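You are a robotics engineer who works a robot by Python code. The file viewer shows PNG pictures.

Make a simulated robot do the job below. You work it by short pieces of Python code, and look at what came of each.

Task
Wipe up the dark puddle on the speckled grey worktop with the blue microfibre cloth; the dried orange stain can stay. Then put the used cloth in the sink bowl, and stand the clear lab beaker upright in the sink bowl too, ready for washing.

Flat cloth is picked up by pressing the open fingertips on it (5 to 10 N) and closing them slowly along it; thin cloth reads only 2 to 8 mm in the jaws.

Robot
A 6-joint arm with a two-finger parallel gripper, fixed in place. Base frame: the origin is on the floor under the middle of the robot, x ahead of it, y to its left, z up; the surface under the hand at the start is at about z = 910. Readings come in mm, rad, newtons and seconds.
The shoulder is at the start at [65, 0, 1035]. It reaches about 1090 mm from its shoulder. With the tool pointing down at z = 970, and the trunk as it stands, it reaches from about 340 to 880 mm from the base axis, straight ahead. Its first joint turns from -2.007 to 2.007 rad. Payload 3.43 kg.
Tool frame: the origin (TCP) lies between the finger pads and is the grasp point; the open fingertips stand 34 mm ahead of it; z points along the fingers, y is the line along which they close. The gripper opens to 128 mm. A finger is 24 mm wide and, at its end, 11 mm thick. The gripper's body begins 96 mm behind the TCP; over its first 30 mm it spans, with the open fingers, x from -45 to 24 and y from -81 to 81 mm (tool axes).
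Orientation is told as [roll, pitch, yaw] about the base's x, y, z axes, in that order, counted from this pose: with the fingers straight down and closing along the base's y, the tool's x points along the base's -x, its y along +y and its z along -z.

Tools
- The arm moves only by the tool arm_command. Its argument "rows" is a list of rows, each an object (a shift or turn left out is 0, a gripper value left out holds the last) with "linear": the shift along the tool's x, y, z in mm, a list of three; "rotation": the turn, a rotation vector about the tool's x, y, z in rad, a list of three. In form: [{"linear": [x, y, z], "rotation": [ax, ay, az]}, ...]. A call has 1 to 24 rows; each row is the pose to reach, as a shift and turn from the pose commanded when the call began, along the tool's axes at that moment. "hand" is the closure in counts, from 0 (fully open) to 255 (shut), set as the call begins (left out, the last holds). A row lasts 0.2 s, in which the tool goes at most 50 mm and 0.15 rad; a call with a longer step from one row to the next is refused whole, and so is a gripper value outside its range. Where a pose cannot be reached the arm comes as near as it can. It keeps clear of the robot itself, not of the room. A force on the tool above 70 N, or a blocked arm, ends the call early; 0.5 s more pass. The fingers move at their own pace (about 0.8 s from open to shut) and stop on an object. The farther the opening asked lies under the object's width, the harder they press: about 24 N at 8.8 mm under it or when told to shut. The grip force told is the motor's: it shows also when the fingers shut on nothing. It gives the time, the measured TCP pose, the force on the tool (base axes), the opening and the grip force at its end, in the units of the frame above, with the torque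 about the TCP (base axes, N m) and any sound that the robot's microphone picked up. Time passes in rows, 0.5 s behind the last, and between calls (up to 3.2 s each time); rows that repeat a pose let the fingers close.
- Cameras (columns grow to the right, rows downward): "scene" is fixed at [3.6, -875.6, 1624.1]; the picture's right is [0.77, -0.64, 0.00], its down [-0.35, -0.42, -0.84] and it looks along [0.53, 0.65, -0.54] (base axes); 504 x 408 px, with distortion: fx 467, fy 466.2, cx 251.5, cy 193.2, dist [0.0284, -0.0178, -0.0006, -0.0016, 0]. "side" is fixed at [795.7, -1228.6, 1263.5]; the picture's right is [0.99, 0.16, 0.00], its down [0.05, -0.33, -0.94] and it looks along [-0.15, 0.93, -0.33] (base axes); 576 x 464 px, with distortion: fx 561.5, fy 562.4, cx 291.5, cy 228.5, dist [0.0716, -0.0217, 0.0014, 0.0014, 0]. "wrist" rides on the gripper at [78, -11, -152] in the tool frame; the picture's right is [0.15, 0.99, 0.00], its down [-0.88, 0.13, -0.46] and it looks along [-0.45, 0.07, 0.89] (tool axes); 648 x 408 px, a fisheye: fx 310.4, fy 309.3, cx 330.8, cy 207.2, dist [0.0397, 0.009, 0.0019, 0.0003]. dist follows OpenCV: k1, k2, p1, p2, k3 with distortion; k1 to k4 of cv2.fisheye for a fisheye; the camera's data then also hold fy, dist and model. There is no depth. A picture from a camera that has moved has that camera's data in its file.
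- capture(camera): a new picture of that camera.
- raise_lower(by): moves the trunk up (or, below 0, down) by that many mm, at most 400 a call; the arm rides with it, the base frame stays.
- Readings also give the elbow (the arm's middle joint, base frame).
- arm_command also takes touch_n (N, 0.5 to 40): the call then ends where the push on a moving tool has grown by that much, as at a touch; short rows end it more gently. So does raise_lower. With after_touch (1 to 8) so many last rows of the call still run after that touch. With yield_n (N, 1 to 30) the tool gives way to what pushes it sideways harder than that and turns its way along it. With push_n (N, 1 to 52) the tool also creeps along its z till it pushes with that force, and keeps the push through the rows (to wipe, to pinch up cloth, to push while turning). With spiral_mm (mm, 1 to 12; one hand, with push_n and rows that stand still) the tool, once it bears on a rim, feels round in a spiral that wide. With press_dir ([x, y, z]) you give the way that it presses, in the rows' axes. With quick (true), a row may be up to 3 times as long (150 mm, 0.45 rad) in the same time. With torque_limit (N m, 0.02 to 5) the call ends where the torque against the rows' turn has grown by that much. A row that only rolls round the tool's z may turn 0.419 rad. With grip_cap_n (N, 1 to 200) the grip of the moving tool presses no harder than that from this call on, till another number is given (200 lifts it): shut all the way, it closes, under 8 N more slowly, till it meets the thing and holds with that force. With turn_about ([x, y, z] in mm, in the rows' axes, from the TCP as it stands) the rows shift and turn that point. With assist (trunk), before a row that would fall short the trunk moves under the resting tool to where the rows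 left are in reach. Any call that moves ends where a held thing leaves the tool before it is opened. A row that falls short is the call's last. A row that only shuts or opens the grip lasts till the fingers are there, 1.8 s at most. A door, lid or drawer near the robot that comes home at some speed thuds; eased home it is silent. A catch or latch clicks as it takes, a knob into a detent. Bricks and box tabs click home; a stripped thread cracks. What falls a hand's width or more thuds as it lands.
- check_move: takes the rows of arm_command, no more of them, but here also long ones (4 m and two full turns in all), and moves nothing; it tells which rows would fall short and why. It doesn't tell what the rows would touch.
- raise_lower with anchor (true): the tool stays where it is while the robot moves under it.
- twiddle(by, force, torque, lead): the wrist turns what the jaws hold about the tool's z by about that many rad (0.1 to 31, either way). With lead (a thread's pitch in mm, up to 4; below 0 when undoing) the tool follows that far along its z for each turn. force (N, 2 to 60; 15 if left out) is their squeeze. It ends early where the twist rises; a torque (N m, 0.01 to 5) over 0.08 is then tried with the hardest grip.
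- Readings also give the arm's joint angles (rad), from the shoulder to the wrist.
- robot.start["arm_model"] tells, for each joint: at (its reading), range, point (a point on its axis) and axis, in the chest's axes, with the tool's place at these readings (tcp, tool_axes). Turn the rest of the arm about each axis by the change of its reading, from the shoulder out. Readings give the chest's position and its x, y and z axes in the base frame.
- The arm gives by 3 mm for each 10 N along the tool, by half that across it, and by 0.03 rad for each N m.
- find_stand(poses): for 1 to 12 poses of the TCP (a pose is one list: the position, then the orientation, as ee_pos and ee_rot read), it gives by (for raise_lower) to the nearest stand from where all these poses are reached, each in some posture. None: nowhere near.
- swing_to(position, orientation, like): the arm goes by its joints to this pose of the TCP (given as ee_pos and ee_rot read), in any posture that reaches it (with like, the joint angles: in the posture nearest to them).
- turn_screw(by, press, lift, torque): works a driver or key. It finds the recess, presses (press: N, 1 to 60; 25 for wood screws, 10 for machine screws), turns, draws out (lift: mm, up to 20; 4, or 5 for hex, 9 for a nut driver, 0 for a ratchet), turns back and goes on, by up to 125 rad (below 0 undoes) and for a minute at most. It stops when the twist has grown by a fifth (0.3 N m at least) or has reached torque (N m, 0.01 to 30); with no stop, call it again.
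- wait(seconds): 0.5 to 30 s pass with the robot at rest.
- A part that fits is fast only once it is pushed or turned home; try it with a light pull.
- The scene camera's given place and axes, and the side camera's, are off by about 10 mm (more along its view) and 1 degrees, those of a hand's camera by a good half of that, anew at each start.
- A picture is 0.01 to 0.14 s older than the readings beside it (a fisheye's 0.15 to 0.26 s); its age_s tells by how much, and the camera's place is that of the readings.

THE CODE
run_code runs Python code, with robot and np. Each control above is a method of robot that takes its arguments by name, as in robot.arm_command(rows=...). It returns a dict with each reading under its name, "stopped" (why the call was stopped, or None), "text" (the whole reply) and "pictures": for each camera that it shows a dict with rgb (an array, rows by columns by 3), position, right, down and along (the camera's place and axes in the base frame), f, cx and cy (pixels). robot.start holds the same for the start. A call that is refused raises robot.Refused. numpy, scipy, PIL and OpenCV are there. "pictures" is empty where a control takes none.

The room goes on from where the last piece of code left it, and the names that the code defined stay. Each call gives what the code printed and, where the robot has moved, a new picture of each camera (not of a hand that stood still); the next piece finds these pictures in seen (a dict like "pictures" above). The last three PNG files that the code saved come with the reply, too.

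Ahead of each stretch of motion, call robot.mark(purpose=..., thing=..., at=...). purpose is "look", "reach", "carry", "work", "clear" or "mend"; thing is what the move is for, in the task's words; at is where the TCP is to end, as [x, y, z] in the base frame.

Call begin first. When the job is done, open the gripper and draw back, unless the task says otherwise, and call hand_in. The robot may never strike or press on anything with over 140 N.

Request:
begin()

```text
The code runs in /workdir/runs/start0.
time_s: 0.0
ee_pos: [491.5, 285.5, 1191.3]
ee_rot: [-0.001, 0.0, 0.0]
force: [-0.3, 0.0, 0.4]
wrist_torque: [0.0, 0.02, 0.0]
opening: 128.2
grasp_force: 0.0
joint angles: [-0.593, 0.12, 0.0, 1.564, 0.0, 1.459, 0.593]
elbow: [138.4, 53.4, 1450.0]
trunk travel left (down, up): [-550.0, 240.0]
chest position: [64.4, -0.0, 1035.0]
chest axes: [[1.0, -0.0004, 0.0], [0.0004, 1.0, -0.0001], [0.0, 0.0001, 1.0]]
at 0 s; pictures: scene, wrist, side
```

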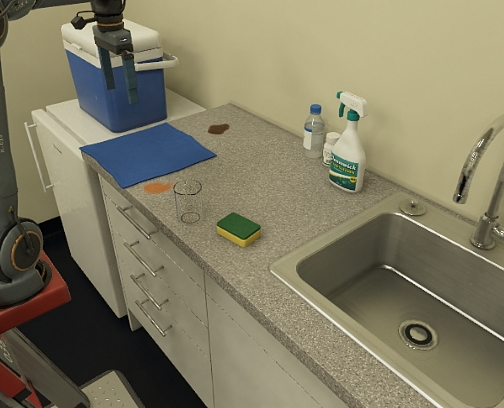

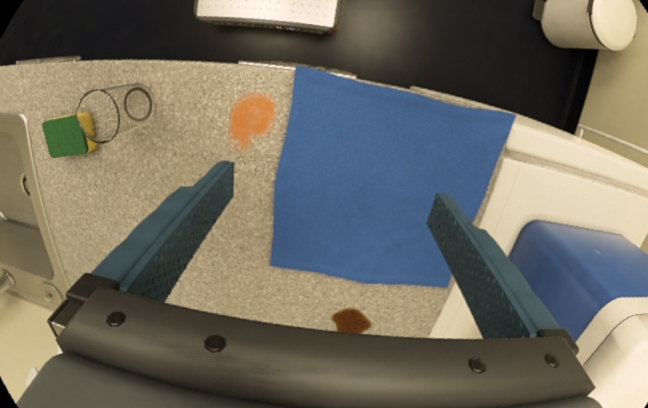

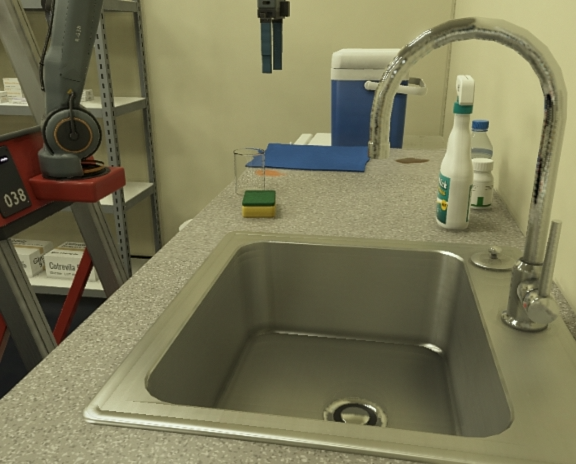

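```python
import cv2, json
from PIL import Image
S=robot.start
print(S.keys())
for k,v in S.items():
    if k not in('pictures',): print(k,v)
for c,p in S['pictures'].items():
    print(c,{k:v for k,v in p.items() if k!='rgb'})
    im=Image.fromarray(p['rgb']); im.resize((im.width*3,im.height*3),Image.LANCZOS).save(f'{c}0.png')
```

```text
dict_keys(['stopped', 'text', 'time_s', 'ee_pos', 'ee_rot', 'force', 'wrist_torque', 'opening', 'grasp_force', 'joint angles', 'elbow', 'trunk travel left (down, up)', 'chest position', 'chest axes', 'pictures', 'arm_model'])
stopped None
text time_s: 0.0
ee_pos: [491.5, 285.5, 1191.3]
ee_rot: [-0.001, 0.0, 0.0]
force: [-0.3, 0.0, 0.4]
wrist_torque: [0.0, 0.02, 0.0]
opening: 128.2
grasp_force: 0.0
joint angles: [-0.593, 0.12, 0.0, 1.564, 0.0, 1.459, 0.593]
elbow: [138.4, 53.4, 1450.0]
trunk travel left (down, up): [-550.0, 240.0]
chest position: [64.4, -0.0, 1035.0]
chest axes: [[1.0, -0.0004, 0.0], [0.0004, 1.0, -0.0001], [0.0, 0.0001, 1.0]]
time_s 0.0
ee_pos [491.5, 285.5, 1191.3]
ee_rot [-0.001, 0.0, 0.0]
force [-0.3, 0.0, 0.4]
wrist_torque [0.0, 0.02, 0.0]
opening 128.2
grasp_force 0.0
joint angles [-0.593, 0.12, 0.0, 1.564, 0.0, 1.459, 0.593]
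elbow [138.4, 53.4, 1450.0]
trunk travel left (down, up) [-550.0, 240.0]
chest position [64.4, -0.0, 1035.0]
chest axes [[1.0, -0.0004, 0.0], [0.0004, 1.0, -0.0001], [0.0, 0.0001, 1.0]]
arm_model {'at': [-0.59271, 0.11956, 0.0, 1.56329, 0.0, 1.45875, 0.59306], 'range': [[-1.95477, 1.95477], [-0.31416, 2.70526], [0.0, 0.0], [0.03491, 2.56563], [-2.86234, 2.86234], [-2.00713, 2.00713], [-3.00197, 3.00197]], 'point': [[0.0, -0.1, -99.9], [0.0, -0.1, 0.1], [12.4, 8.3, 125.2], [75.4, 50.7, 412.2], [189.9, 127.8, 437.9], [425.4, 286.4, 406.0], [425.3, 286.4, 336.0]], 'axis': [[0.0, 0.0001, -1.0], [-0.5586, 0.8295, 0.0], [0.0, 0.0, 0.0], [-0.5586, 0.8295, 0.0], [0.8243, 0.5551, -0.1119], [-0.5586, 0.8295, 0.0], [0.0, 0.0, -1.0]], 'slides': [False, False, False, False, False, False, False], 'tcp': [425.3, 286.3, 155.0], 'tool_axes': [[-1.0, 0.0004, 0.0], [0.0004, 1.0, 0.0], [0.0, 0.0, -1.0]]}
scene {'position': array([   3.6, -875.6, 1624.1]), 'right': array([ 0.7709, -0.637 ,  0.    ]), 'down': array([-0.3459, -0.4186, -0.8397]), 'along': array([ 0.5349,  0.6473, -0.543 ]), 'f': 467.0, 'cx': 251.5, 'cy': 193.2, 'fy': 466.2, 'dist': array([ 0.0284, -0.0178, -0.0006, -0.0016,  0.    ]), 'model': 'radial', 'age_s': 0.099}
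wrist {'position': array([ 412.1,  274.4, 1342.4]), 'right': array([-1.443e-01,  9.895e-01, -2.000e-04]), 'down': array([0.8802, 0.1285, 0.4568]), 'along': array([ 0.4521,  0.0657, -0.8896]), 'f': 310.4, 'cx': 330.8, 'cy': 207.2, 'fy': 309.3, 'dist': array([0.0397, 0.009 , 0.0019, 0.0003]), 'model': 'fisheye', 'age_s': 0.181}
side {'position': array([  795.7, -1228.6,  1263.5]), 'right': array([0.9865, 0.1638, 0.    ]), 'down': array([ 0.0544, -0.3279, -0.9431]), 'along': array([-0.1545,  0.9304, -0.3324]), 'f': 561.5, 'cx': 291.5, 'cy': 228.5, 'fy': 562.4, 'dist': array([ 0.0716, -0.0217,  0.0014,  0.0014,  0.    ]), 'model': 'radial', 'age_s': 0.094}
at 0 s; pictures: scene0.png, wrist0.png, side0.png
```

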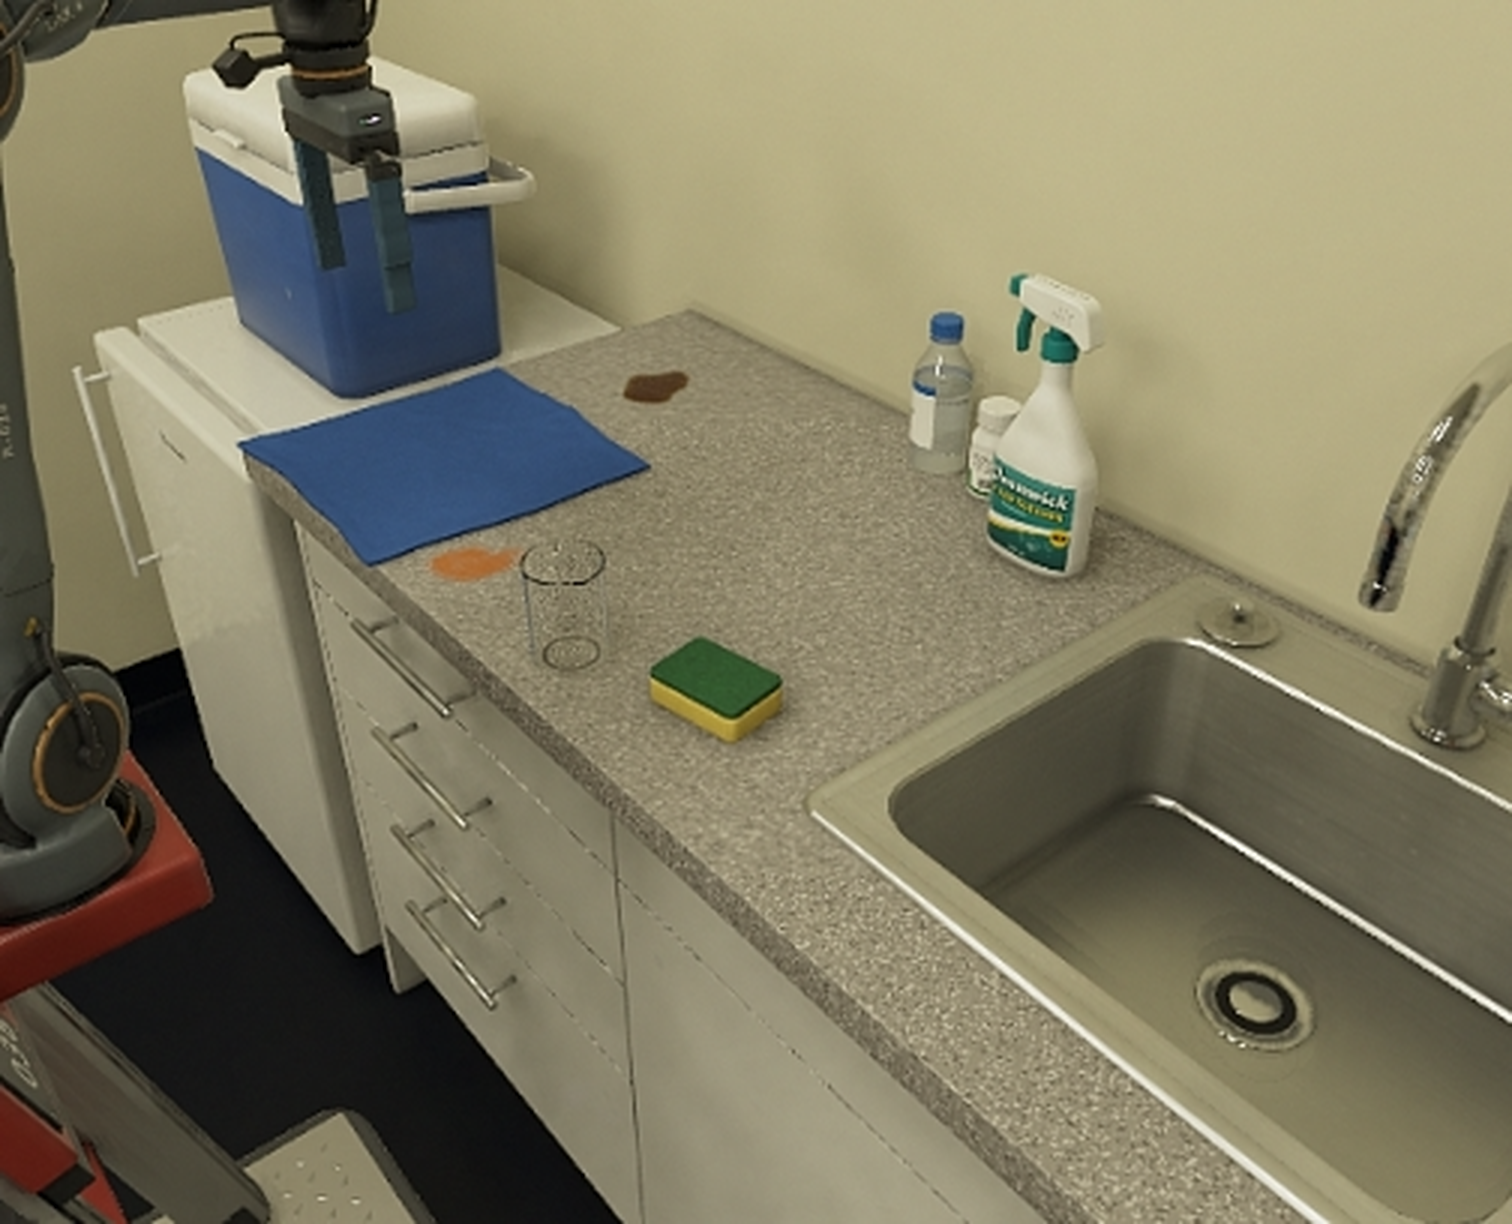

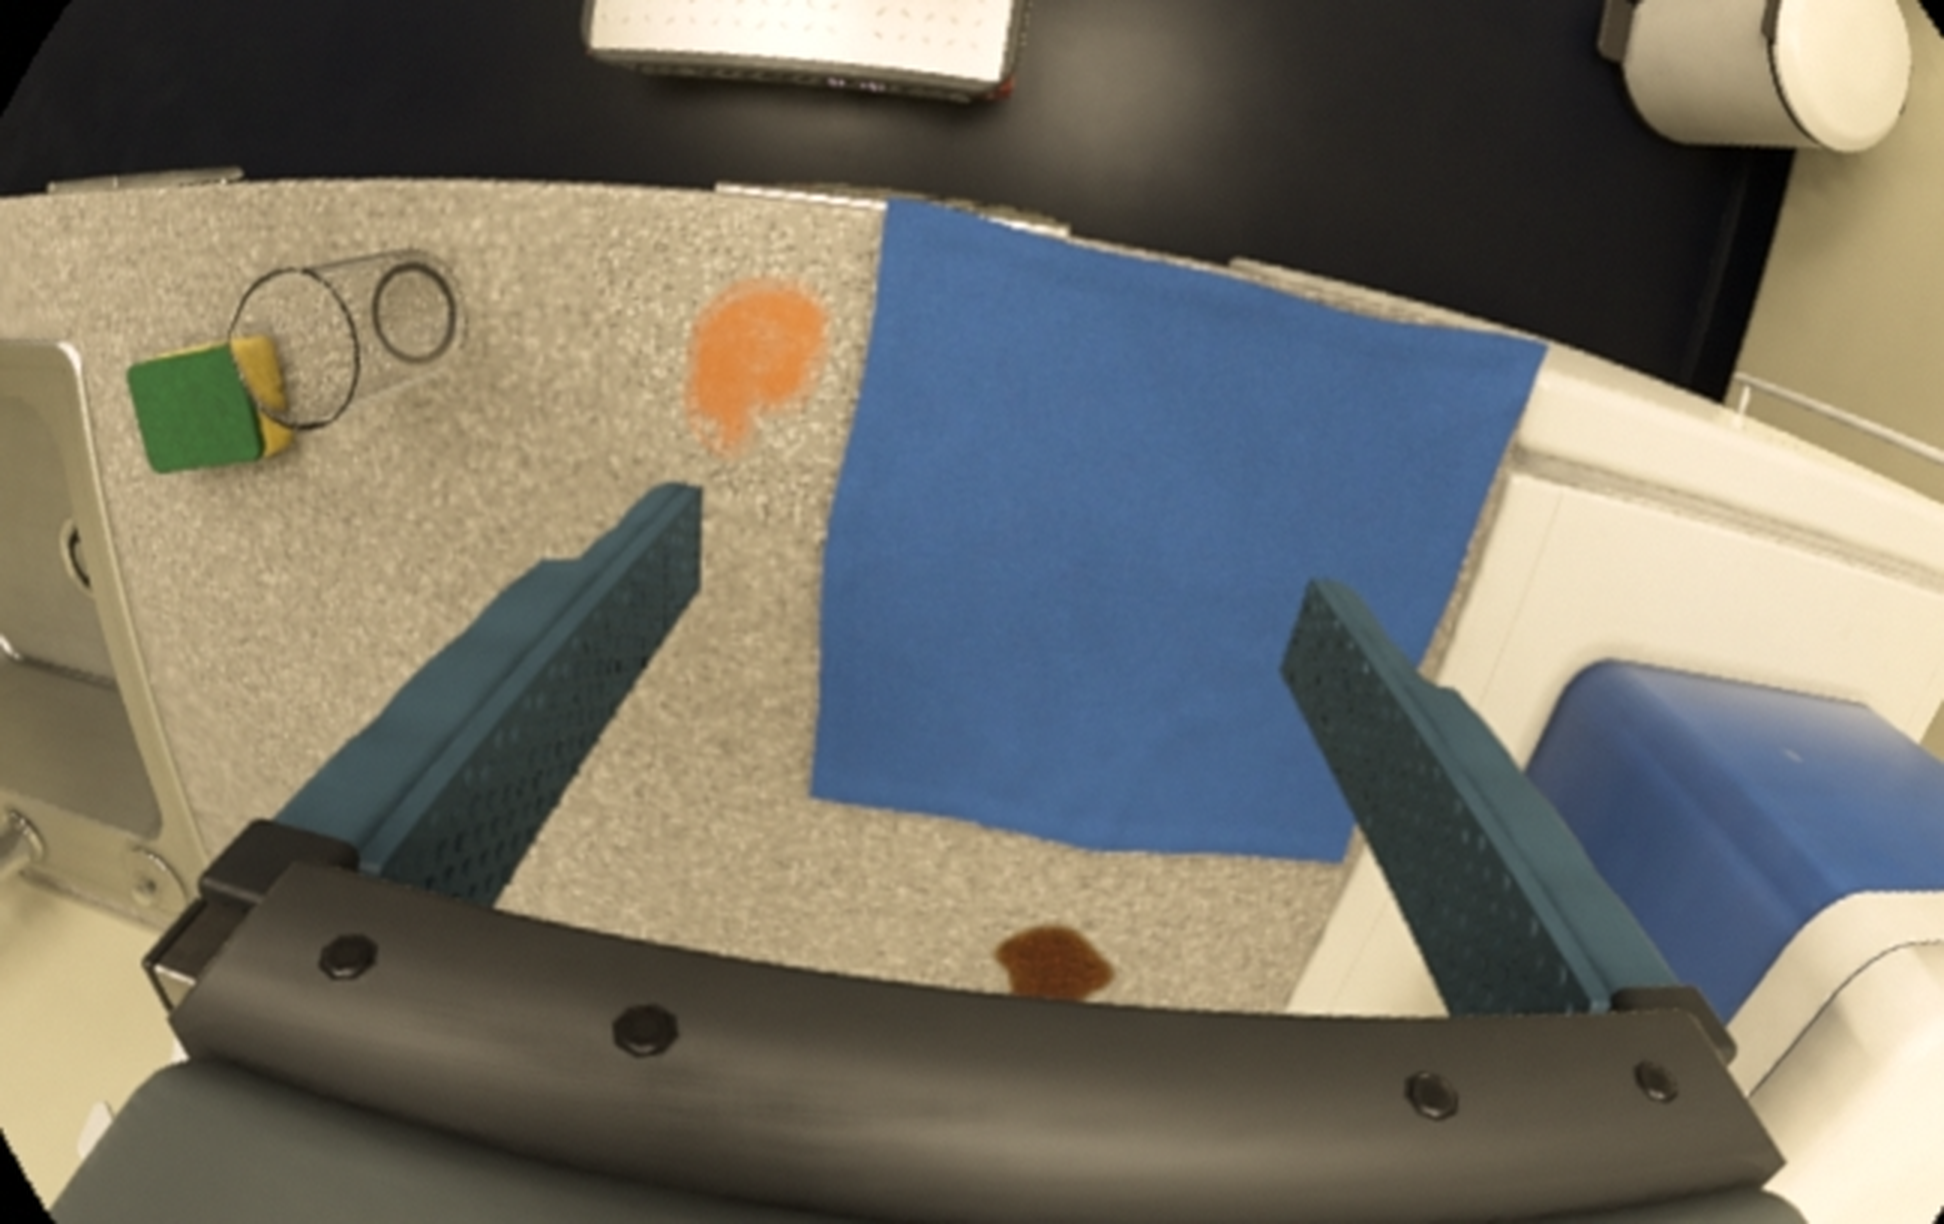

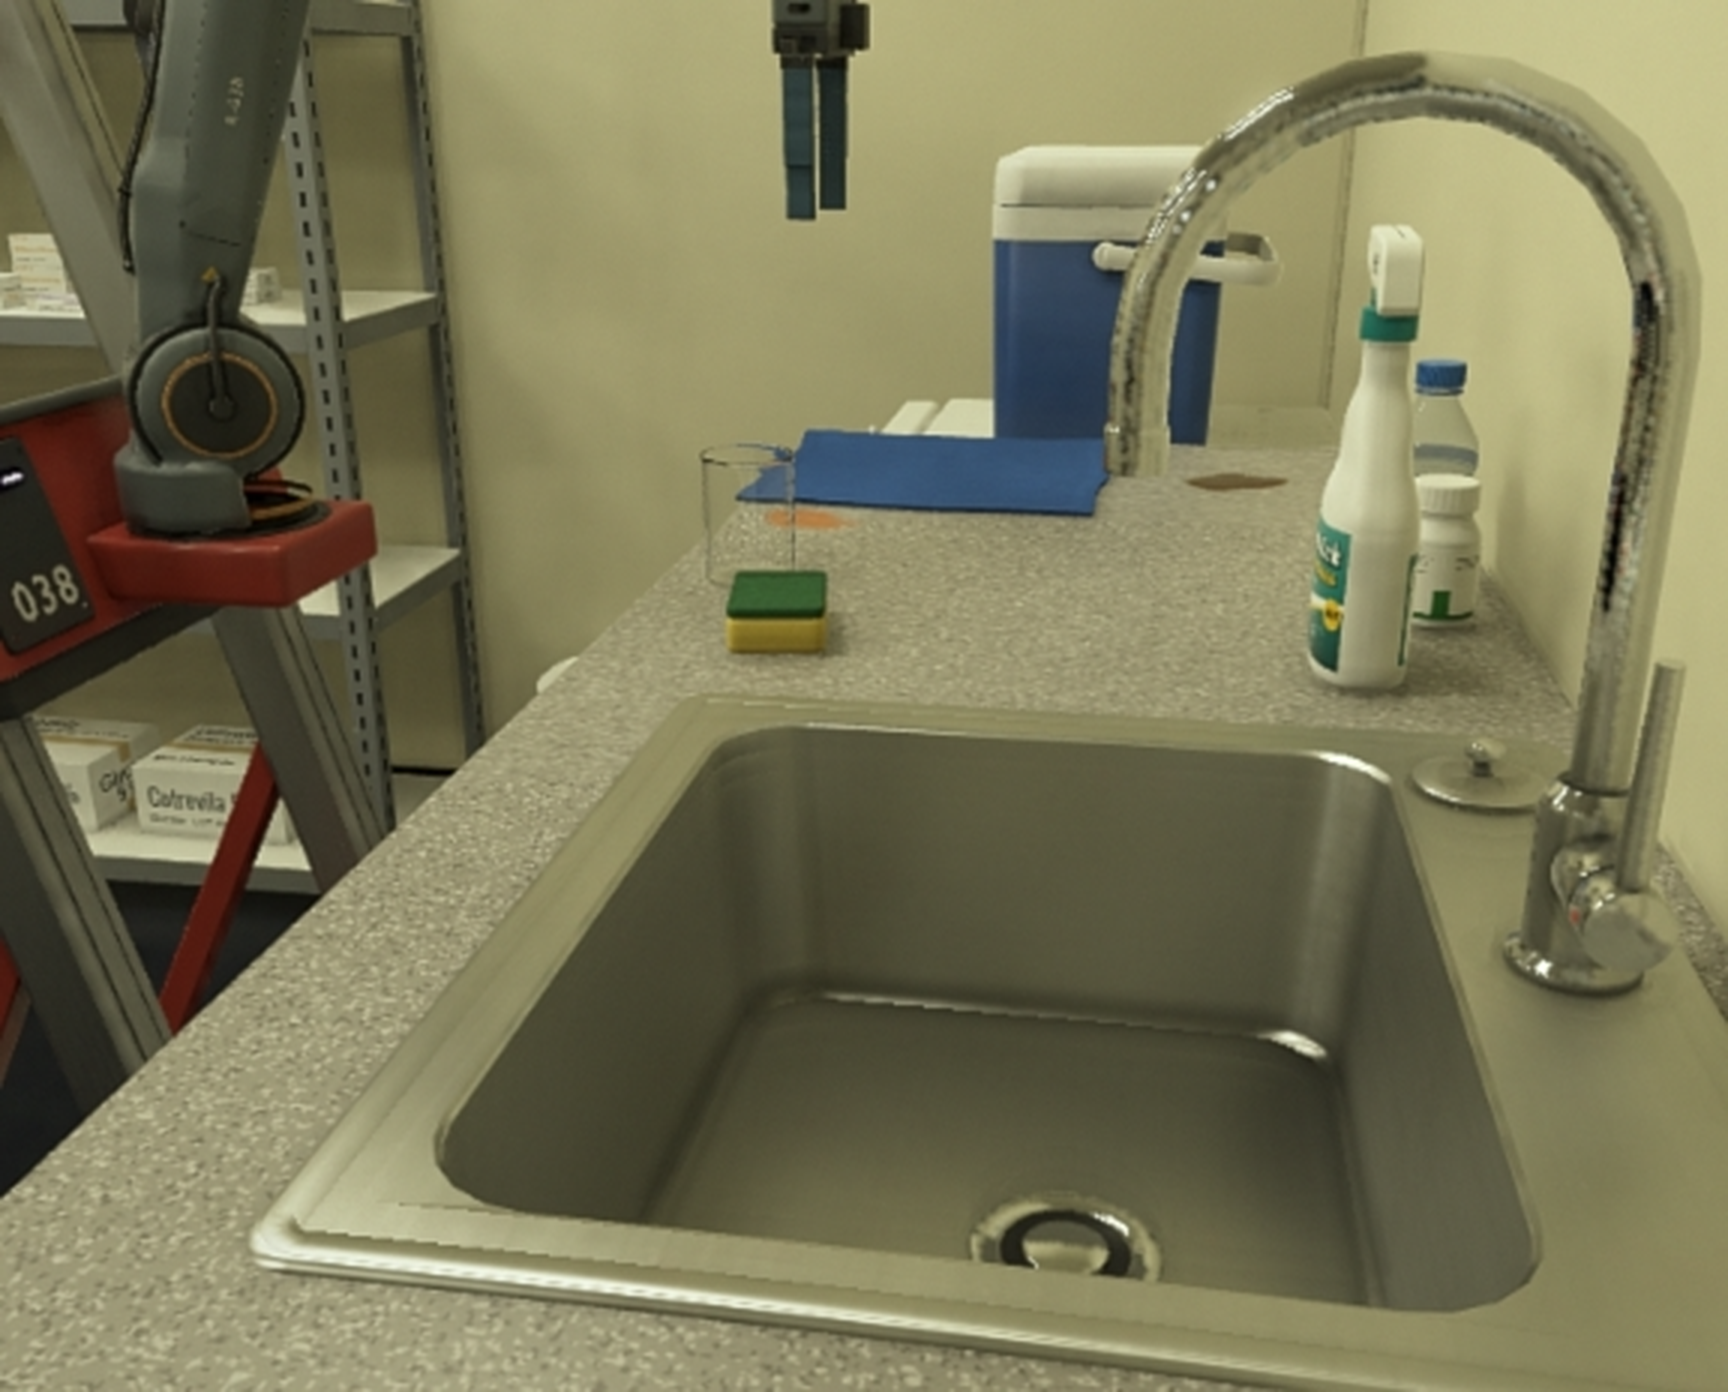

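```python
from scipy.spatial.transform import Rotation as Rot
from scipy.optimize import least_squares
np.set_printoptions(precision=1,suppress=True,linewidth=160)
def Kof(p): return np.array([[p['f'],0,p['cx']],[0,p.get('fy',p['f']),p['cy']],[0,0,1.]])
def Rof(p): return np.array([p['right'],p['down'],p['along']],float)
def ray(p,uv):
    pt=np.array(uv,float).reshape(-1,1,2)
    if p['model']=='fisheye':
        x=(uv[0]-p['cx'])/p['f']; y=(uv[1]-p['cy'])/p['fy']; td=np.hypot(x,y); t=td;k=p['dist']
        for _ in range(30): t=td/(1+k[0]*t**2+k[1]*t**4+k[2]*t**6+k[3]*t**8)
        d=np.array([np.sin(t)*x/td,np.sin(t)*y/td,np.cos(t)])
    else:
        n=cv2.undistortPoints(pt,Kof(p),np.array(p['dist']))[0,0]; d=np.array([n[0],n[1],1.])
    d=Rof(p).T@d
    return np.array(p['position'],float),d/np.linalg.norm(d)
def proj(p,X):
    X=np.atleast_2d(np.array(X,float)); c=(X-p['position'])@Rof(p).T
    if p['model']=='fisheye':
        r=np.hypot(c[:,0],c[:,1]); t=np.arctan2(r,c[:,2]);k=p['dist']
        td=t*(1+k[0]*t**2+k[1]*t**4+k[2]*t**6+k[3]*t**8)
        return np.stack([p['cx']+p['f']*td*c[:,0]/r,p['cy']+p['fy']*td*c[:,1]/r],1)
    return cv2.projectPoints(c,np.zeros(3),np.zeros(3),Kof(p),np.array(p['dist']))[0][:,0]
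def onz(p,uv,z):
    o,d=ray(p,uv); return o+d*(z-o[2])/d[2]
def tri(obs):
    A=np.zeros((3,3));b=np.zeros(3)
    for p,uv in obs:
        o,d=ray(p,uv);M=np.eye(3)-np.outer(d,d);A+=M;b+=M@o
    X=np.linalg.solve(A,b)
    return X,[np.linalg.norm(np.cross(X-ray(p,uv)[0],ray(p,uv)[1])) for p,uv in obs]
def u3(x,y,s=3): return ((x+.5)/s-.5,(y+.5)/s-.5)
P0=S['pictures']; sc,wr,sd=P0['scene'],P0['wrist'],P0['side']
pts={
'cloth near-right':dict(scene=(369,565),wrist=(888,200),side=(736,498)),
'cloth near-left':dict(scene=(238,444),wrist=(1547,345),side=(806,431)),
'cloth far-right':dict(scene=(650,466),wrist=(811,796),side=(1091,514)),
'cloth far-left':dict(scene=(498,367),wrist=(1343,861)),
'puddle':dict(scene=(656,387),wrist=(1055,965),side=(1238,481)),
'stain':dict(scene=(470,564),wrist=(758,350),side=(805,519)),
'beaker base':dict(scene=(570,653),wrist=(414,312)),
'beaker rim':dict(scene=(563,560),wrist=(294,348),side=(748,455)),
'sponge top':dict(scene=(716,677),wrist=(195,409),side=(777,592)),
'drain':dict(scene=(1256,1001),side=(1066,1245)),
'plug knob':dict(scene=(1238,610),side=(1482,752),wrist=(146,886)),
'sink corner':dict(scene=(808,803),side=(690,696),wrist=(72,343)),
'spout':dict(scene=(1378,606),side=(1138,472)),
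'bottlecap':dict(scene=(947,318),side=(1442,364)),
}
for n,d in pts.items():
    X,e=tri([(P0[c],u3(*uv)) for c,uv in d.items()])
    print(n,X,np.array(e),{c:onz(P0[c],u3(*uv),910)[:2].round().tolist() for c,uv in d.items()})
```

```text
cloth near-right [430.6 225.7 916.1] [7.6 4.8 4.4] {'scene': [441.0, 231.0], 'wrist': [428.0, 229.0], 'side': [419.0, 256.0]}
cloth near-left [433.3 547.6 918.1] [11.2  8.1  8.6] {'scene': [445.0, 551.0], 'wrist': [433.0, 563.0], 'side': [417.0, 585.0]}
cloth far-right [751.9 214.  918.4] [5.2 4.4 6.3] {'scene': [764.0, 223.0], 'wrist': [762.0, 216.0], 'side': [745.0, 246.0]}
cloth far-left [776.4 558.7 904.7] [0.5 0.5] {'scene': [771.0, 549.0], 'wrist': [771.0, 555.0]}
puddle [880.4 380.7 913.6] [6.3 3.8 4.5] {'scene': [887.0, 380.0], 'wrist': [885.0, 386.0], 'side': [877.0, 402.0]}
stain [506.4 171.5 912.6] [8.2 5.1 5.4] {'scene': [516.0, 172.0], 'wrist': [504.0, 176.0], 'side': [498.0, 187.0]}
beaker base [502.5 -13.2 911. ] [5. 5.] {'scene': [509.0, -11.0], 'wrist': [498.0, -11.0]}
beaker rim [ 500.2  -16.1 1007.4] [6.8 5.3 2.4] {'scene': [588.0, 121.0], 'wrist': [520.0, -94.0], 'side': [384.0, 447.0]}
sponge top [ 552.2 -152.7  941.7] [6.3 5.  3.4] {'scene': [585.0, -119.0], 'wrist': [559.0, -180.0], 'side': [524.0, -41.0]}
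drain [ 776.  -553.6  751.5] [2.5 2.5] {'scene': [638.0, -610.0], 'side': [781.0, -765.0]}
plug knob [ 971.3 -363.4  936.8] [2.5 0.9 3.1] {'scene': [1013.0, -341.0], 'side': [987.0, -292.0], 'wrist': [1003.0, -402.0]}
sink corner [ 526.8 -291.9  914.7] [8.9 2.  8.4] {'scene': [541.0, -288.0], 'side': [521.0, -275.0], 'wrist': [520.0, -289.0]}
spout [ 790.2 -552.5 1119.3] [0.1 0.1] {'scene': [1117.0, -418.0], 'side': [782.0, 428.0]}
bottlecap [ 991.3   19.8 1081.8] [1.9 1.9] {'scene': [1309.0, 307.0], 'side': [1171.0, 1178.0]}
at 0 s; pictures: none, as the robot has not moved
```

```python
def crop(p,x0,y0,x1,y1,s,name,grid=10):
    im=Image.fromarray(p['rgb']).crop((x0,y0,x1,y1)).resize(((x1-x0)*s,(y1-y0)*s),Image.BICUBIC)
    a=np.array(im).copy()
    if grid:
        for x in range((x0//grid+1)*grid,x1,grid):
            X=int((x-x0+.5)*s); cv2.line(a,(X,0),(X,8),(255,0,0),1); cv2.putText(a,str(x),(X-12,20),0,.4,(255,0,0),1)
        for y in range((y0//grid+1)*grid,y1,grid):
            Y=int((y-y0+.5)*s); cv2.line(a,(0,Y),(8,Y),(255,0,0),1); cv2.putText(a,str(y),(10,Y+4),0,.4,(255,0,0),1)
    Image.fromarray(a).save(name)
R0=np.diag([-1.,1,-1])
def Rt(rpy): return Rot.from_euler('xyz',rpy).as_matrix()@R0
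def rpy_of(R): return Rot.from_matrix(R@R0.T).as_euler('xyz')
tips=np.array([[0,-69.5,34],[0,69.5,34]])@Rt(S['ee_rot']).T+S['ee_pos']
print(tips, proj(sc,tips)*3+1, proj(sd,tips)*3+1)
inn=np.array([[12,-64,34],[-12,-64,34],[12,64,34],[-12,64,34]])@Rt(S['ee_rot']).T+S['ee_pos']
print(proj(wr,inn)*3+1)
# obs for bundle adjustment
pts['finger R']=dict(scene=(401,310),side=(801,218))
pts['finger L']=dict(scene=(332,266),side=(833,208))
known={'finger R':tips[0],'finger L':tips[1]}
onplane={'cloth near-right':912,'cloth near-left':912,'cloth far-right':912,'cloth far-left':912,'puddle':910,'stain':910}
def adj(p,d):
    q=dict(p); R=Rot.from_rotvec(d[3:]).as_matrix()
    for k in('right','down','along'): q[k]=R@p[k]
    q['position']=p['position']+d[:3]; return q
names=[n for n in pts if n!='beaker base']
X0=np.array([tri([(P0[c],u3(*uv)) for c,uv in pts[n].items()])[0] for n in names])
cams=['scene','side','wrist']
def res(v):
    C={c:adj(P0[c],v[6*i:6*i+6]) for i,c in enumerate(cams)}; X=v[18:].reshape(-1,3); r=[]
    for i,c in enumerate(cams):
        k=.6 if c=='wrist' else 1
        r+=list(v[6*i:6*i+3]/(8*k))+list(v[6*i+3:6*i+6]/(.012*k))
    for n,x in zip(names,X):
        for c,uv in pts[n].items(): r+=list((proj(C[c],x)[0]-u3(*uv))/(1.5 if n in('puddle','stain','sink corner','plug knob','sponge top') else .7))
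        if n in known: r+=list((x-known[n])/2)
        if n in onplane: r.append((x[2]-onplane[n])/3)
    for x,uv in zip(inn,[(701,488),(699,590),(1311,581),(1281,668)]): r+=list((proj(C['wrist'],x)[0]-u3(*uv))/2)
    return np.array(r)
sol=least_squares(res,np.r_[np.zeros(18),X0.ravel()],x_scale='jac')
D={c:sol.x[6*i:6*i+6] for i,c in enumerate(cams)}
for c in cams: print(c,D[c][:3],np.degrees(D[c][3:]))
print('cost',sol.cost)
for n,x in zip(names,sol.x[18:].reshape(-1,3)): print(n,x)
C0={c:adj(P0[c],D[c]) for c in cams}
def ortho(p,z,x0,x1,y0,y1,s=1.5):
    xs=np.arange(x1,x0,-1/s); ys=np.arange(y1,y0,-1/s)
    Y,X=np.meshgrid(ys,xs); uv=proj(p,np.stack([X.ravel(),Y.ravel(),np.full(X.size,z)],1)).astype(np.float32)
    a=cv2.remap(p['rgb'],uv[:,0].reshape(X.shape),uv[:,1].reshape(X.shape),cv2.INTER_CUBIC)
    for x in range((x0//100+1)*100,x1,100):
        r=int((x1-x)*s); cv2.line(a,(0,r),(a.shape[1],r),(255,255,0),1); cv2.putText(a,str(x),(2,r-2),0,.45,(255,0,0),1)
    for y in range((y0//100+1)*100,y1,100):
        c=int((y1-y)*s); cv2.line(a,(c,0),(c,a.shape[0]),(255,255,0),1); cv2.putText(a,str(y),(c+2,12),0,.45,(255,0,0),1)
    return a
Image.fromarray(ortho(C0['scene'],910,380,1120,-900,700,1.2)).save('o1.png')
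Image.fromarray(ortho(C0['side'],913,380,1120,-900,700,1.2)).save('o2.png')
Image.fromarray(ortho(C0['wrist'],910,380,1120,-900,700,1.2)).save('o3.png')
```

```text
[[ 491.5  216.  1157.4]
 [ 491.5  355.  1157.2]] [[387.6 311.7]
 [317.2 267.6]] [[800.4 223.1]
 [831.4 212.1]]
[[ 702.7  473.2]
 [ 701.   574.2]
 [1284.8  552.4]
 [1256.8  646.3]]
scene [-8.5 -4.4  2.7] [0.  0.2 0.2]
side [-3.9  0.9 -5.2] [ 0.1 -0.2 -0.1]
wrist [ 0.7 -2.1 -9.3] [-0.4  0.3  0.6]
cost 11.880117225123959
cloth near-right [426.8 225.3 913. ]
cloth near-left [428.2 547.6 913. ]
cloth far-right [747.9 216.4 914.4]
cloth far-left [754.5 543.3 912.5]
puddle [874.2 382.4 909.3]
stain [502.4 172.8 909.7]
beaker rim [ 497.2  -12.  1003.6]
sponge top [ 550.2 -148.5  937.5]
drain [ 774.4 -549.8  742.9]
plug knob [ 971.8 -358.3  931.6]
sink corner [ 525.3 -288.8  910.1]
spout [ 788.3 -550.2 1114.6]
bottlecap [ 991.9   31.1 1076.1]
finger R [ 491.8  215.9 1157. ]
finger L [ 492.6  354.9 1156.7]
at 0 s; pictures: o1.png, o2.png, o3.png
```

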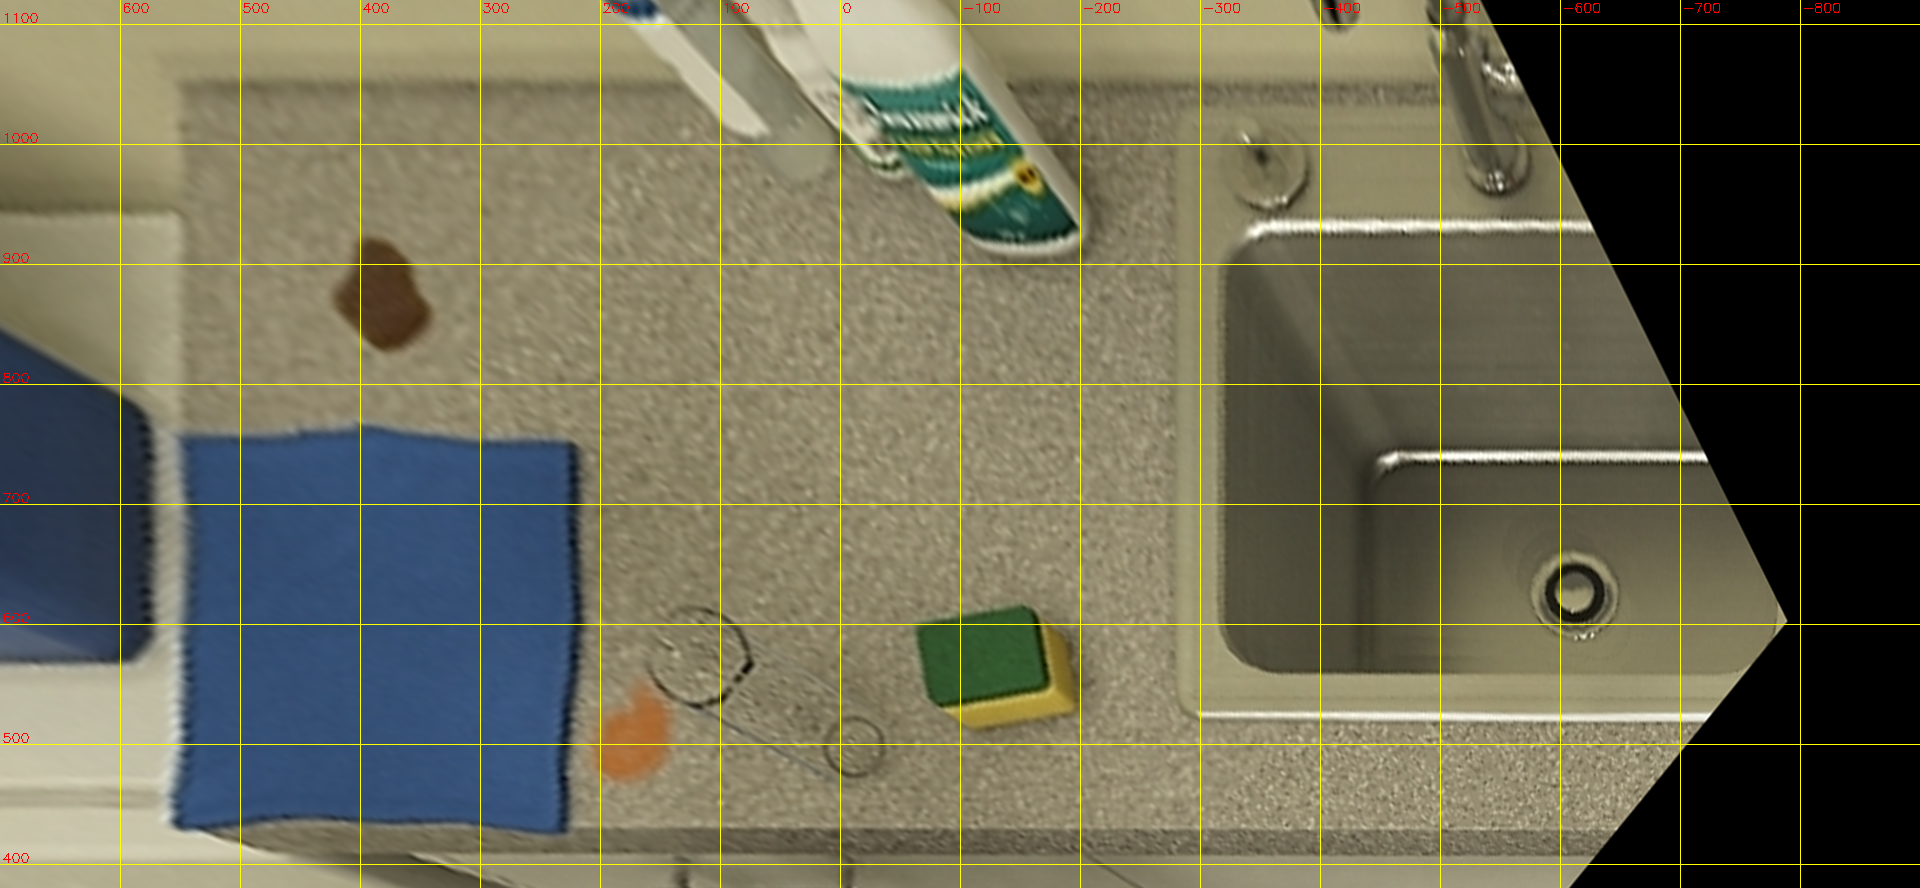

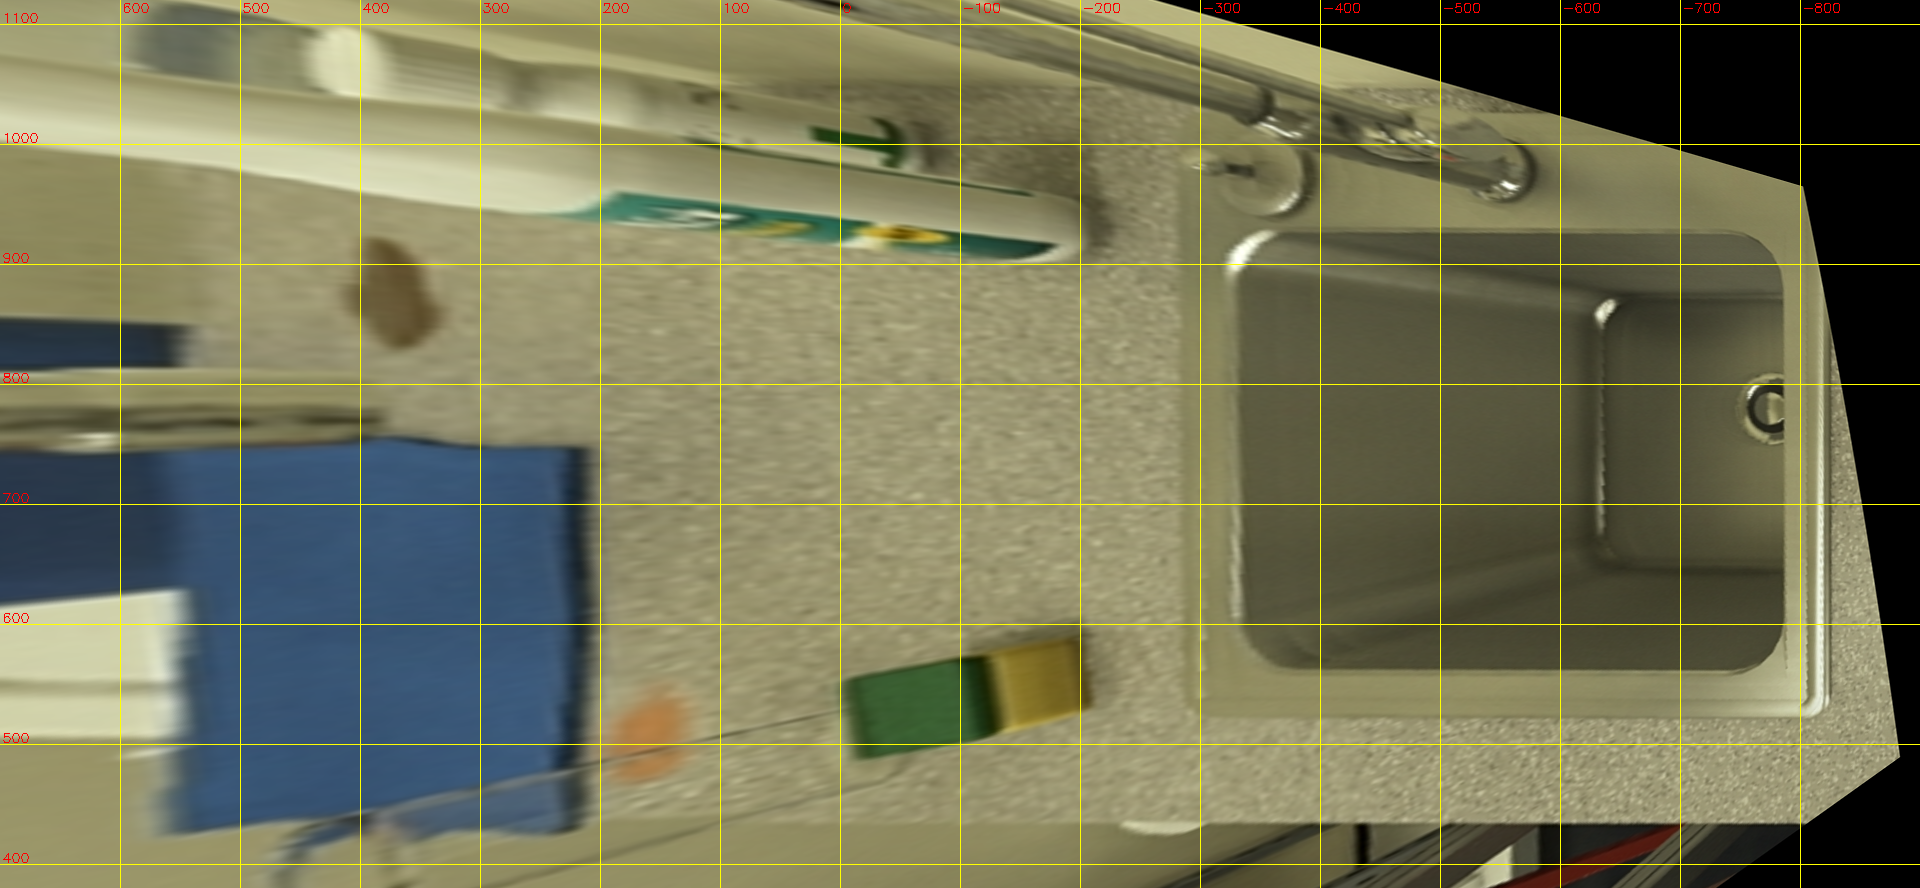

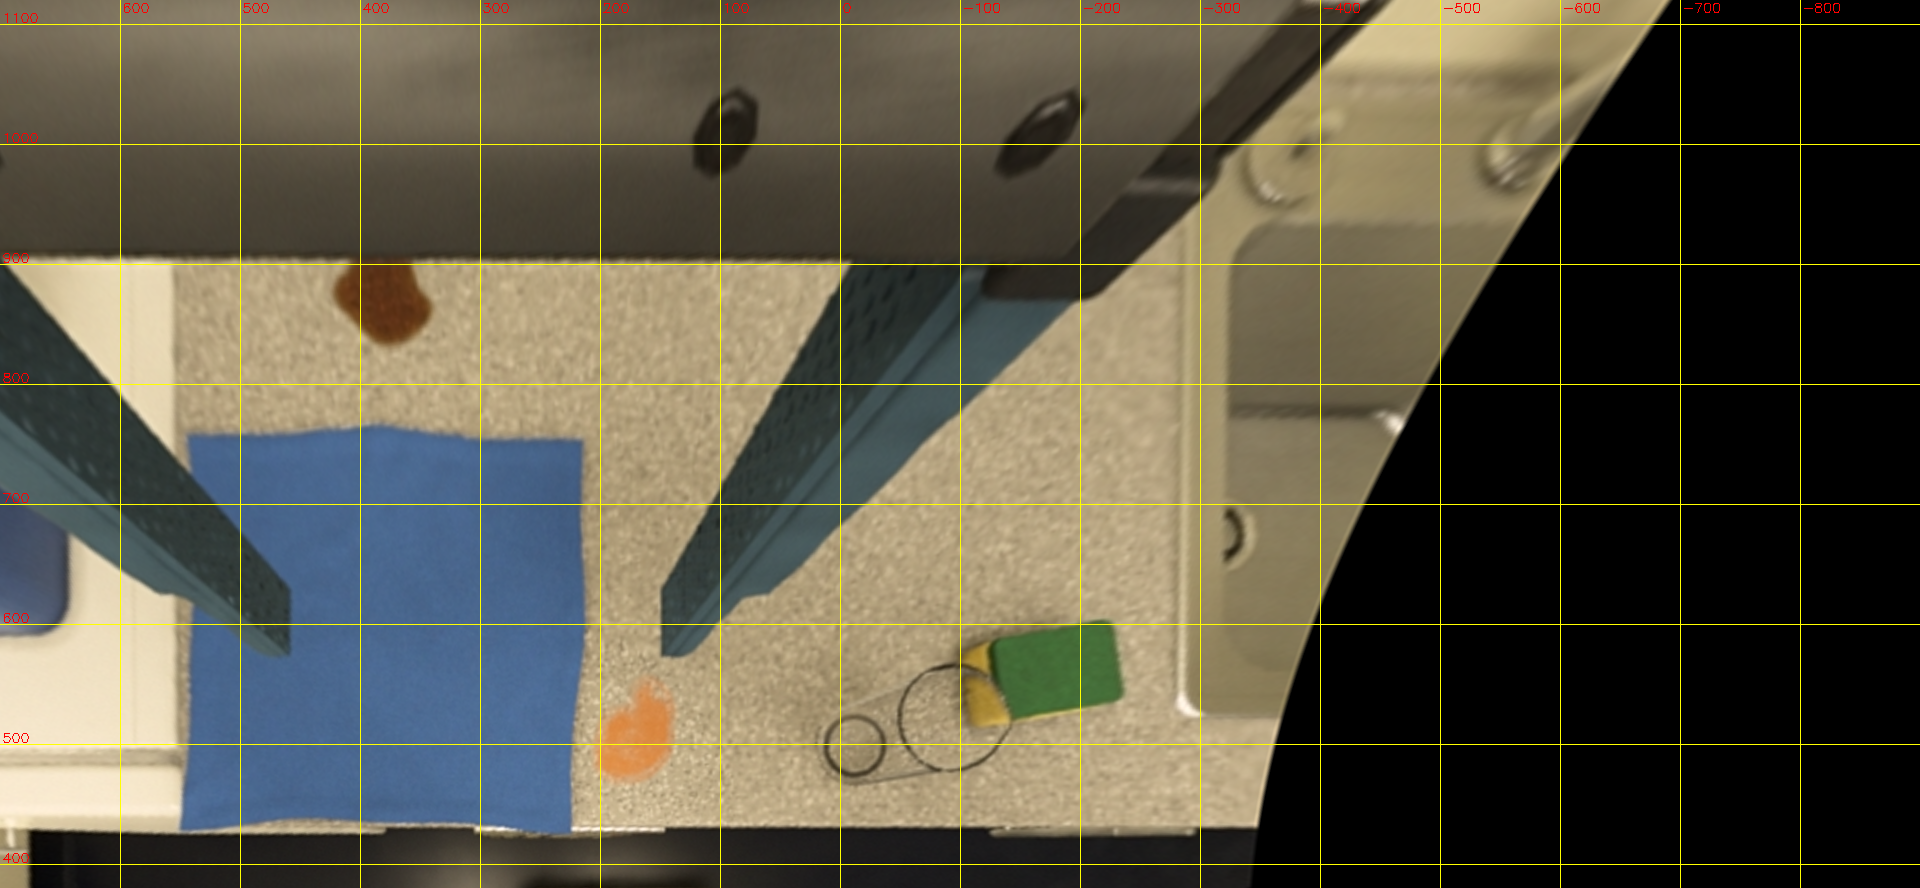

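```python
def ori(yaw,tilt=0.): # tilt>0: fingers lean outward along the yaw direction
    return Rot.from_euler('z',yaw).as_matrix()@Rot.from_euler('y',-tilt).as_matrix()@R0
def tcp_from_tip(tip,R): return np.array(tip,float)-R[:,2]*34
last=S
def cur(): return np.array(last['ee_pos'],float),Rt(last['ee_rot'])
def rows_of(poses,base=None):
    p0,Rb=base or cur()
    return [dict(linear=(Rb.T@(np.array(p)-p0)).round(2).tolist(),rotation=Rot.from_matrix(Rb.T@R).as_rotvec().round(4).tolist()) for p,R in poses]
print(ori(.42,.55)[:,2].round(2).tolist())
for tilt in(.4,.5,.6):
    R=ori(.42,tilt)
    ps=[(tcp_from_tip(t,R),R) for t in[(820,380,915),(935,350,915),(935,420,915),(910,440,915)]]
    print(tilt,robot.check_move(rows=rows_of(ps))['text'])
for tip,yaw,tilt in[((660,-420,790),-.6,0),((650,-670,800),-.85,.35),((650,-670,1130),-.85,.35),((830,-420,800),-.5,.3),((830,-420,1130),-.5,.3)]:
    R=ori(yaw,tilt); print(tip,robot.check_move(rows=rows_of([(tcp_from_tip(tip,R),R)]))['text'])
# cooler corners
for n,d in {'lid corner':dict(scene=(478,100),side=(1222,150)),'handle':dict(scene=(535,182),side=(1280,268)),'handle pivot':dict(scene=(410,200),side=(1105,258)),'spray top':dict(scene=(1055,285),side=(1396,230)),'tap top':dict(side=(1430,55))}.items():
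    if len(d)>1: print(n,tri([(C0[c],u3(*uv)) for c,uv in d.items()]))
o,d=ray(C0['side'],u3(1430,55)); print('tap top',o+d*(-550-o[1])/d[1])
for uv in[(1108,430),(1115,330),(1160,210),(1260,100)]:
    o,d=ray(C0['side'],u3(*uv)); print('tap',o+d*(-550-o[1])/d[1])
```

```text
[0.48, 0.21, -0.85]
0.4 would fall short: row 3, 4 (row 3: the arm is stretched; short by 53.0 mm and 0.0 rad; no clear posture reaches the last pose from here; it does with the tool turned by [0.454, -0.192, 0.14] rad about the base axes; with assist the robot looks for a place from which the rows are in reach)
0.5 every row is in reach
0.6 every row is in reach
(660, -420, 790) every row is in reach
(650, -670, 800) every row is in reach
(650, -670, 1130) would fall short: row 1 (row 1: the arm is stretched; short by 37.0 mm and 0.035 rad; the last pose is in reach with the trunk moved by 150.0 mm; with assist the robot looks for a place from which the rows are in reach)
(830, -420, 800) every row is in reach
(830, -420, 1130) would fall short: row 1 (row 1: the arm is stretched; short by 38.0 mm and 0.035 rad; no clear posture reaches the last pose from here; it does with the tool turned by [0.14, -0.489, 0.105] rad about the base axes; with assist the robot looks for a place from which the rows are in reach)
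lid corner (array([ 846.3,  685.4, 1193.3]), [np.float64(5.60213973811548), np.float64(5.602139738115434)])
handle (array([ 917.9,  692.7, 1075.5]), [np.float64(3.1269346392697104), np.float64(3.126934639269776)])
handle pivot (array([ 733.5,  678.6, 1088.6]), [np.float64(1.152833906852059), np.float64(1.1528339068515805)])
spray top (array([ 928.1, -149.3, 1180.1]), [np.float64(0.3817629228076977), np.float64(0.3817629228074493)])
tap top [ 882.2 -550.  1269.1]
tap [ 775.6 -550.  1131.2]
tap [ 776.2 -550.  1170.5]
tap [ 790.6 -550.  1215.5]
tap [ 824.3 -550.  1254.4]
at 0 s; pictures: scene, wrist, side
```

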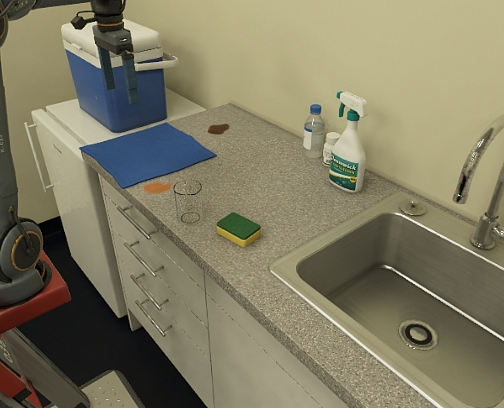

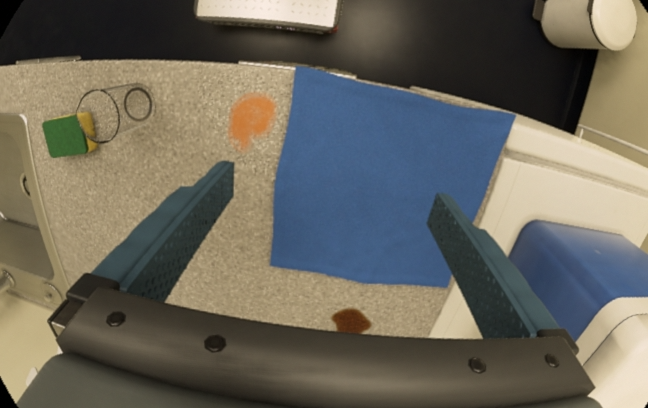

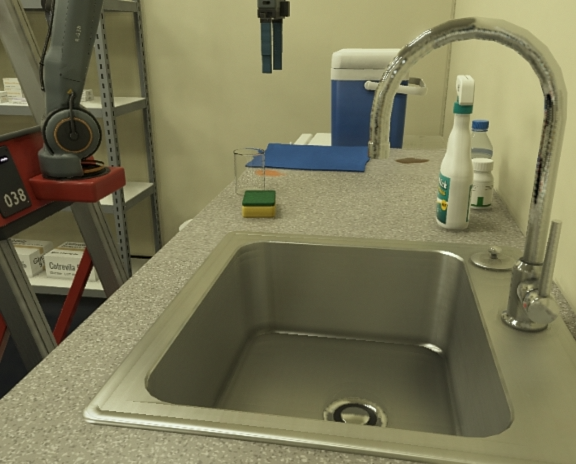

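```python
from scipy.interpolate import PchipInterpolator
from scipy.spatial.transform import RotationSpline, Slerp
def path(wps,v=42.,w=.12,start=None,ease=2):
    """smooth path through waypoints [(p,R)], sampled into rows"""
    p0,Rb=start or cur(); ps=np.array([p0]+[np.array(p,float) for p,_ in wps]); Rs=Rot.from_matrix(np.array([Rb]+[R for _,R in wps]))
    seg=[max(np.linalg.norm(ps[i+1]-ps[i])/v,(Rs[i].inv()*Rs[i+1]).magnitude()/w,1e-3) for i in range(len(wps))]
    t=np.r_[0,np.cumsum(seg)]; f=PchipInterpolator(t,ps); g=Slerp(t,Rs)
    tt=np.linspace(0,t[-1],600); pp=f(tt); rr=g(tt)
    ds=np.maximum(np.linalg.norm(np.diff(pp,axis=0),axis=1)/v,(rr[:-1].inv()*rr[1:]).magnitude()/w); s=np.r_[0,np.cumsum(ds)]
    n=1
    while True:
        sp=np.array([min(1,(i+1)/(ease+1),(n-i)/(ease+1)) for i in range(n)])
        if sp.sum()>=s[-1]: break
        n+=1
    q=np.clip(np.interp(np.cumsum(sp)/sp.sum()*s[-1],s,tt),0,t[-1])
    return [(f(x),g(x).as_matrix()) for x in q]
def show(r):
    print({k:r.get(k) for k in('time_s','stopped','ee_pos','ee_rot','force','wrist_torque','opening','grasp_force','joint angles','chest position')})
    ex=[l for l in r['text'].split('\n') if not l.split(':')[0] in('time_s','ee_pos','ee_rot','force','wrist_torque','opening','grasp_force','joint angles','elbow','trunk travel left (down, up)','chest position','chest axes')]
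    if ex: print(ex)
def run(poses,base=None,**kw):
    global last
    last=robot.arm_command(rows=rows_of(poses,base),**kw); show(last); return last
goal=[600,382,956]
robot.mark(purpose='reach',thing='blue microfibre cloth',at=[600,382,946])
ps=path([([592,375,1020],ori(0)),(goal,ori(0))]); print(len(ps))
r=run(ps)
```

```text
9
{'time_s': 2.2, 'stopped': None, 'ee_pos': [599.8, 383.3, 953.8], 'ee_rot': [-0.001, 0.0, 0.0], 'force': [1.1, 0.4, 0.6], 'wrist_torque': [-0.01, 0.01, -0.02], 'opening': 128.2, 'grasp_force': 0.0, 'joint angles': [-0.621, 0.585, 0.0, 1.468, 0.0, 1.091, 0.623], 'chest position': [64.4, 0.1, 1035.1]}
["joints allow a turn about the tool's z of: [2.269, -3.491]"]
at 2 s; pictures: scene, wrist, side
```

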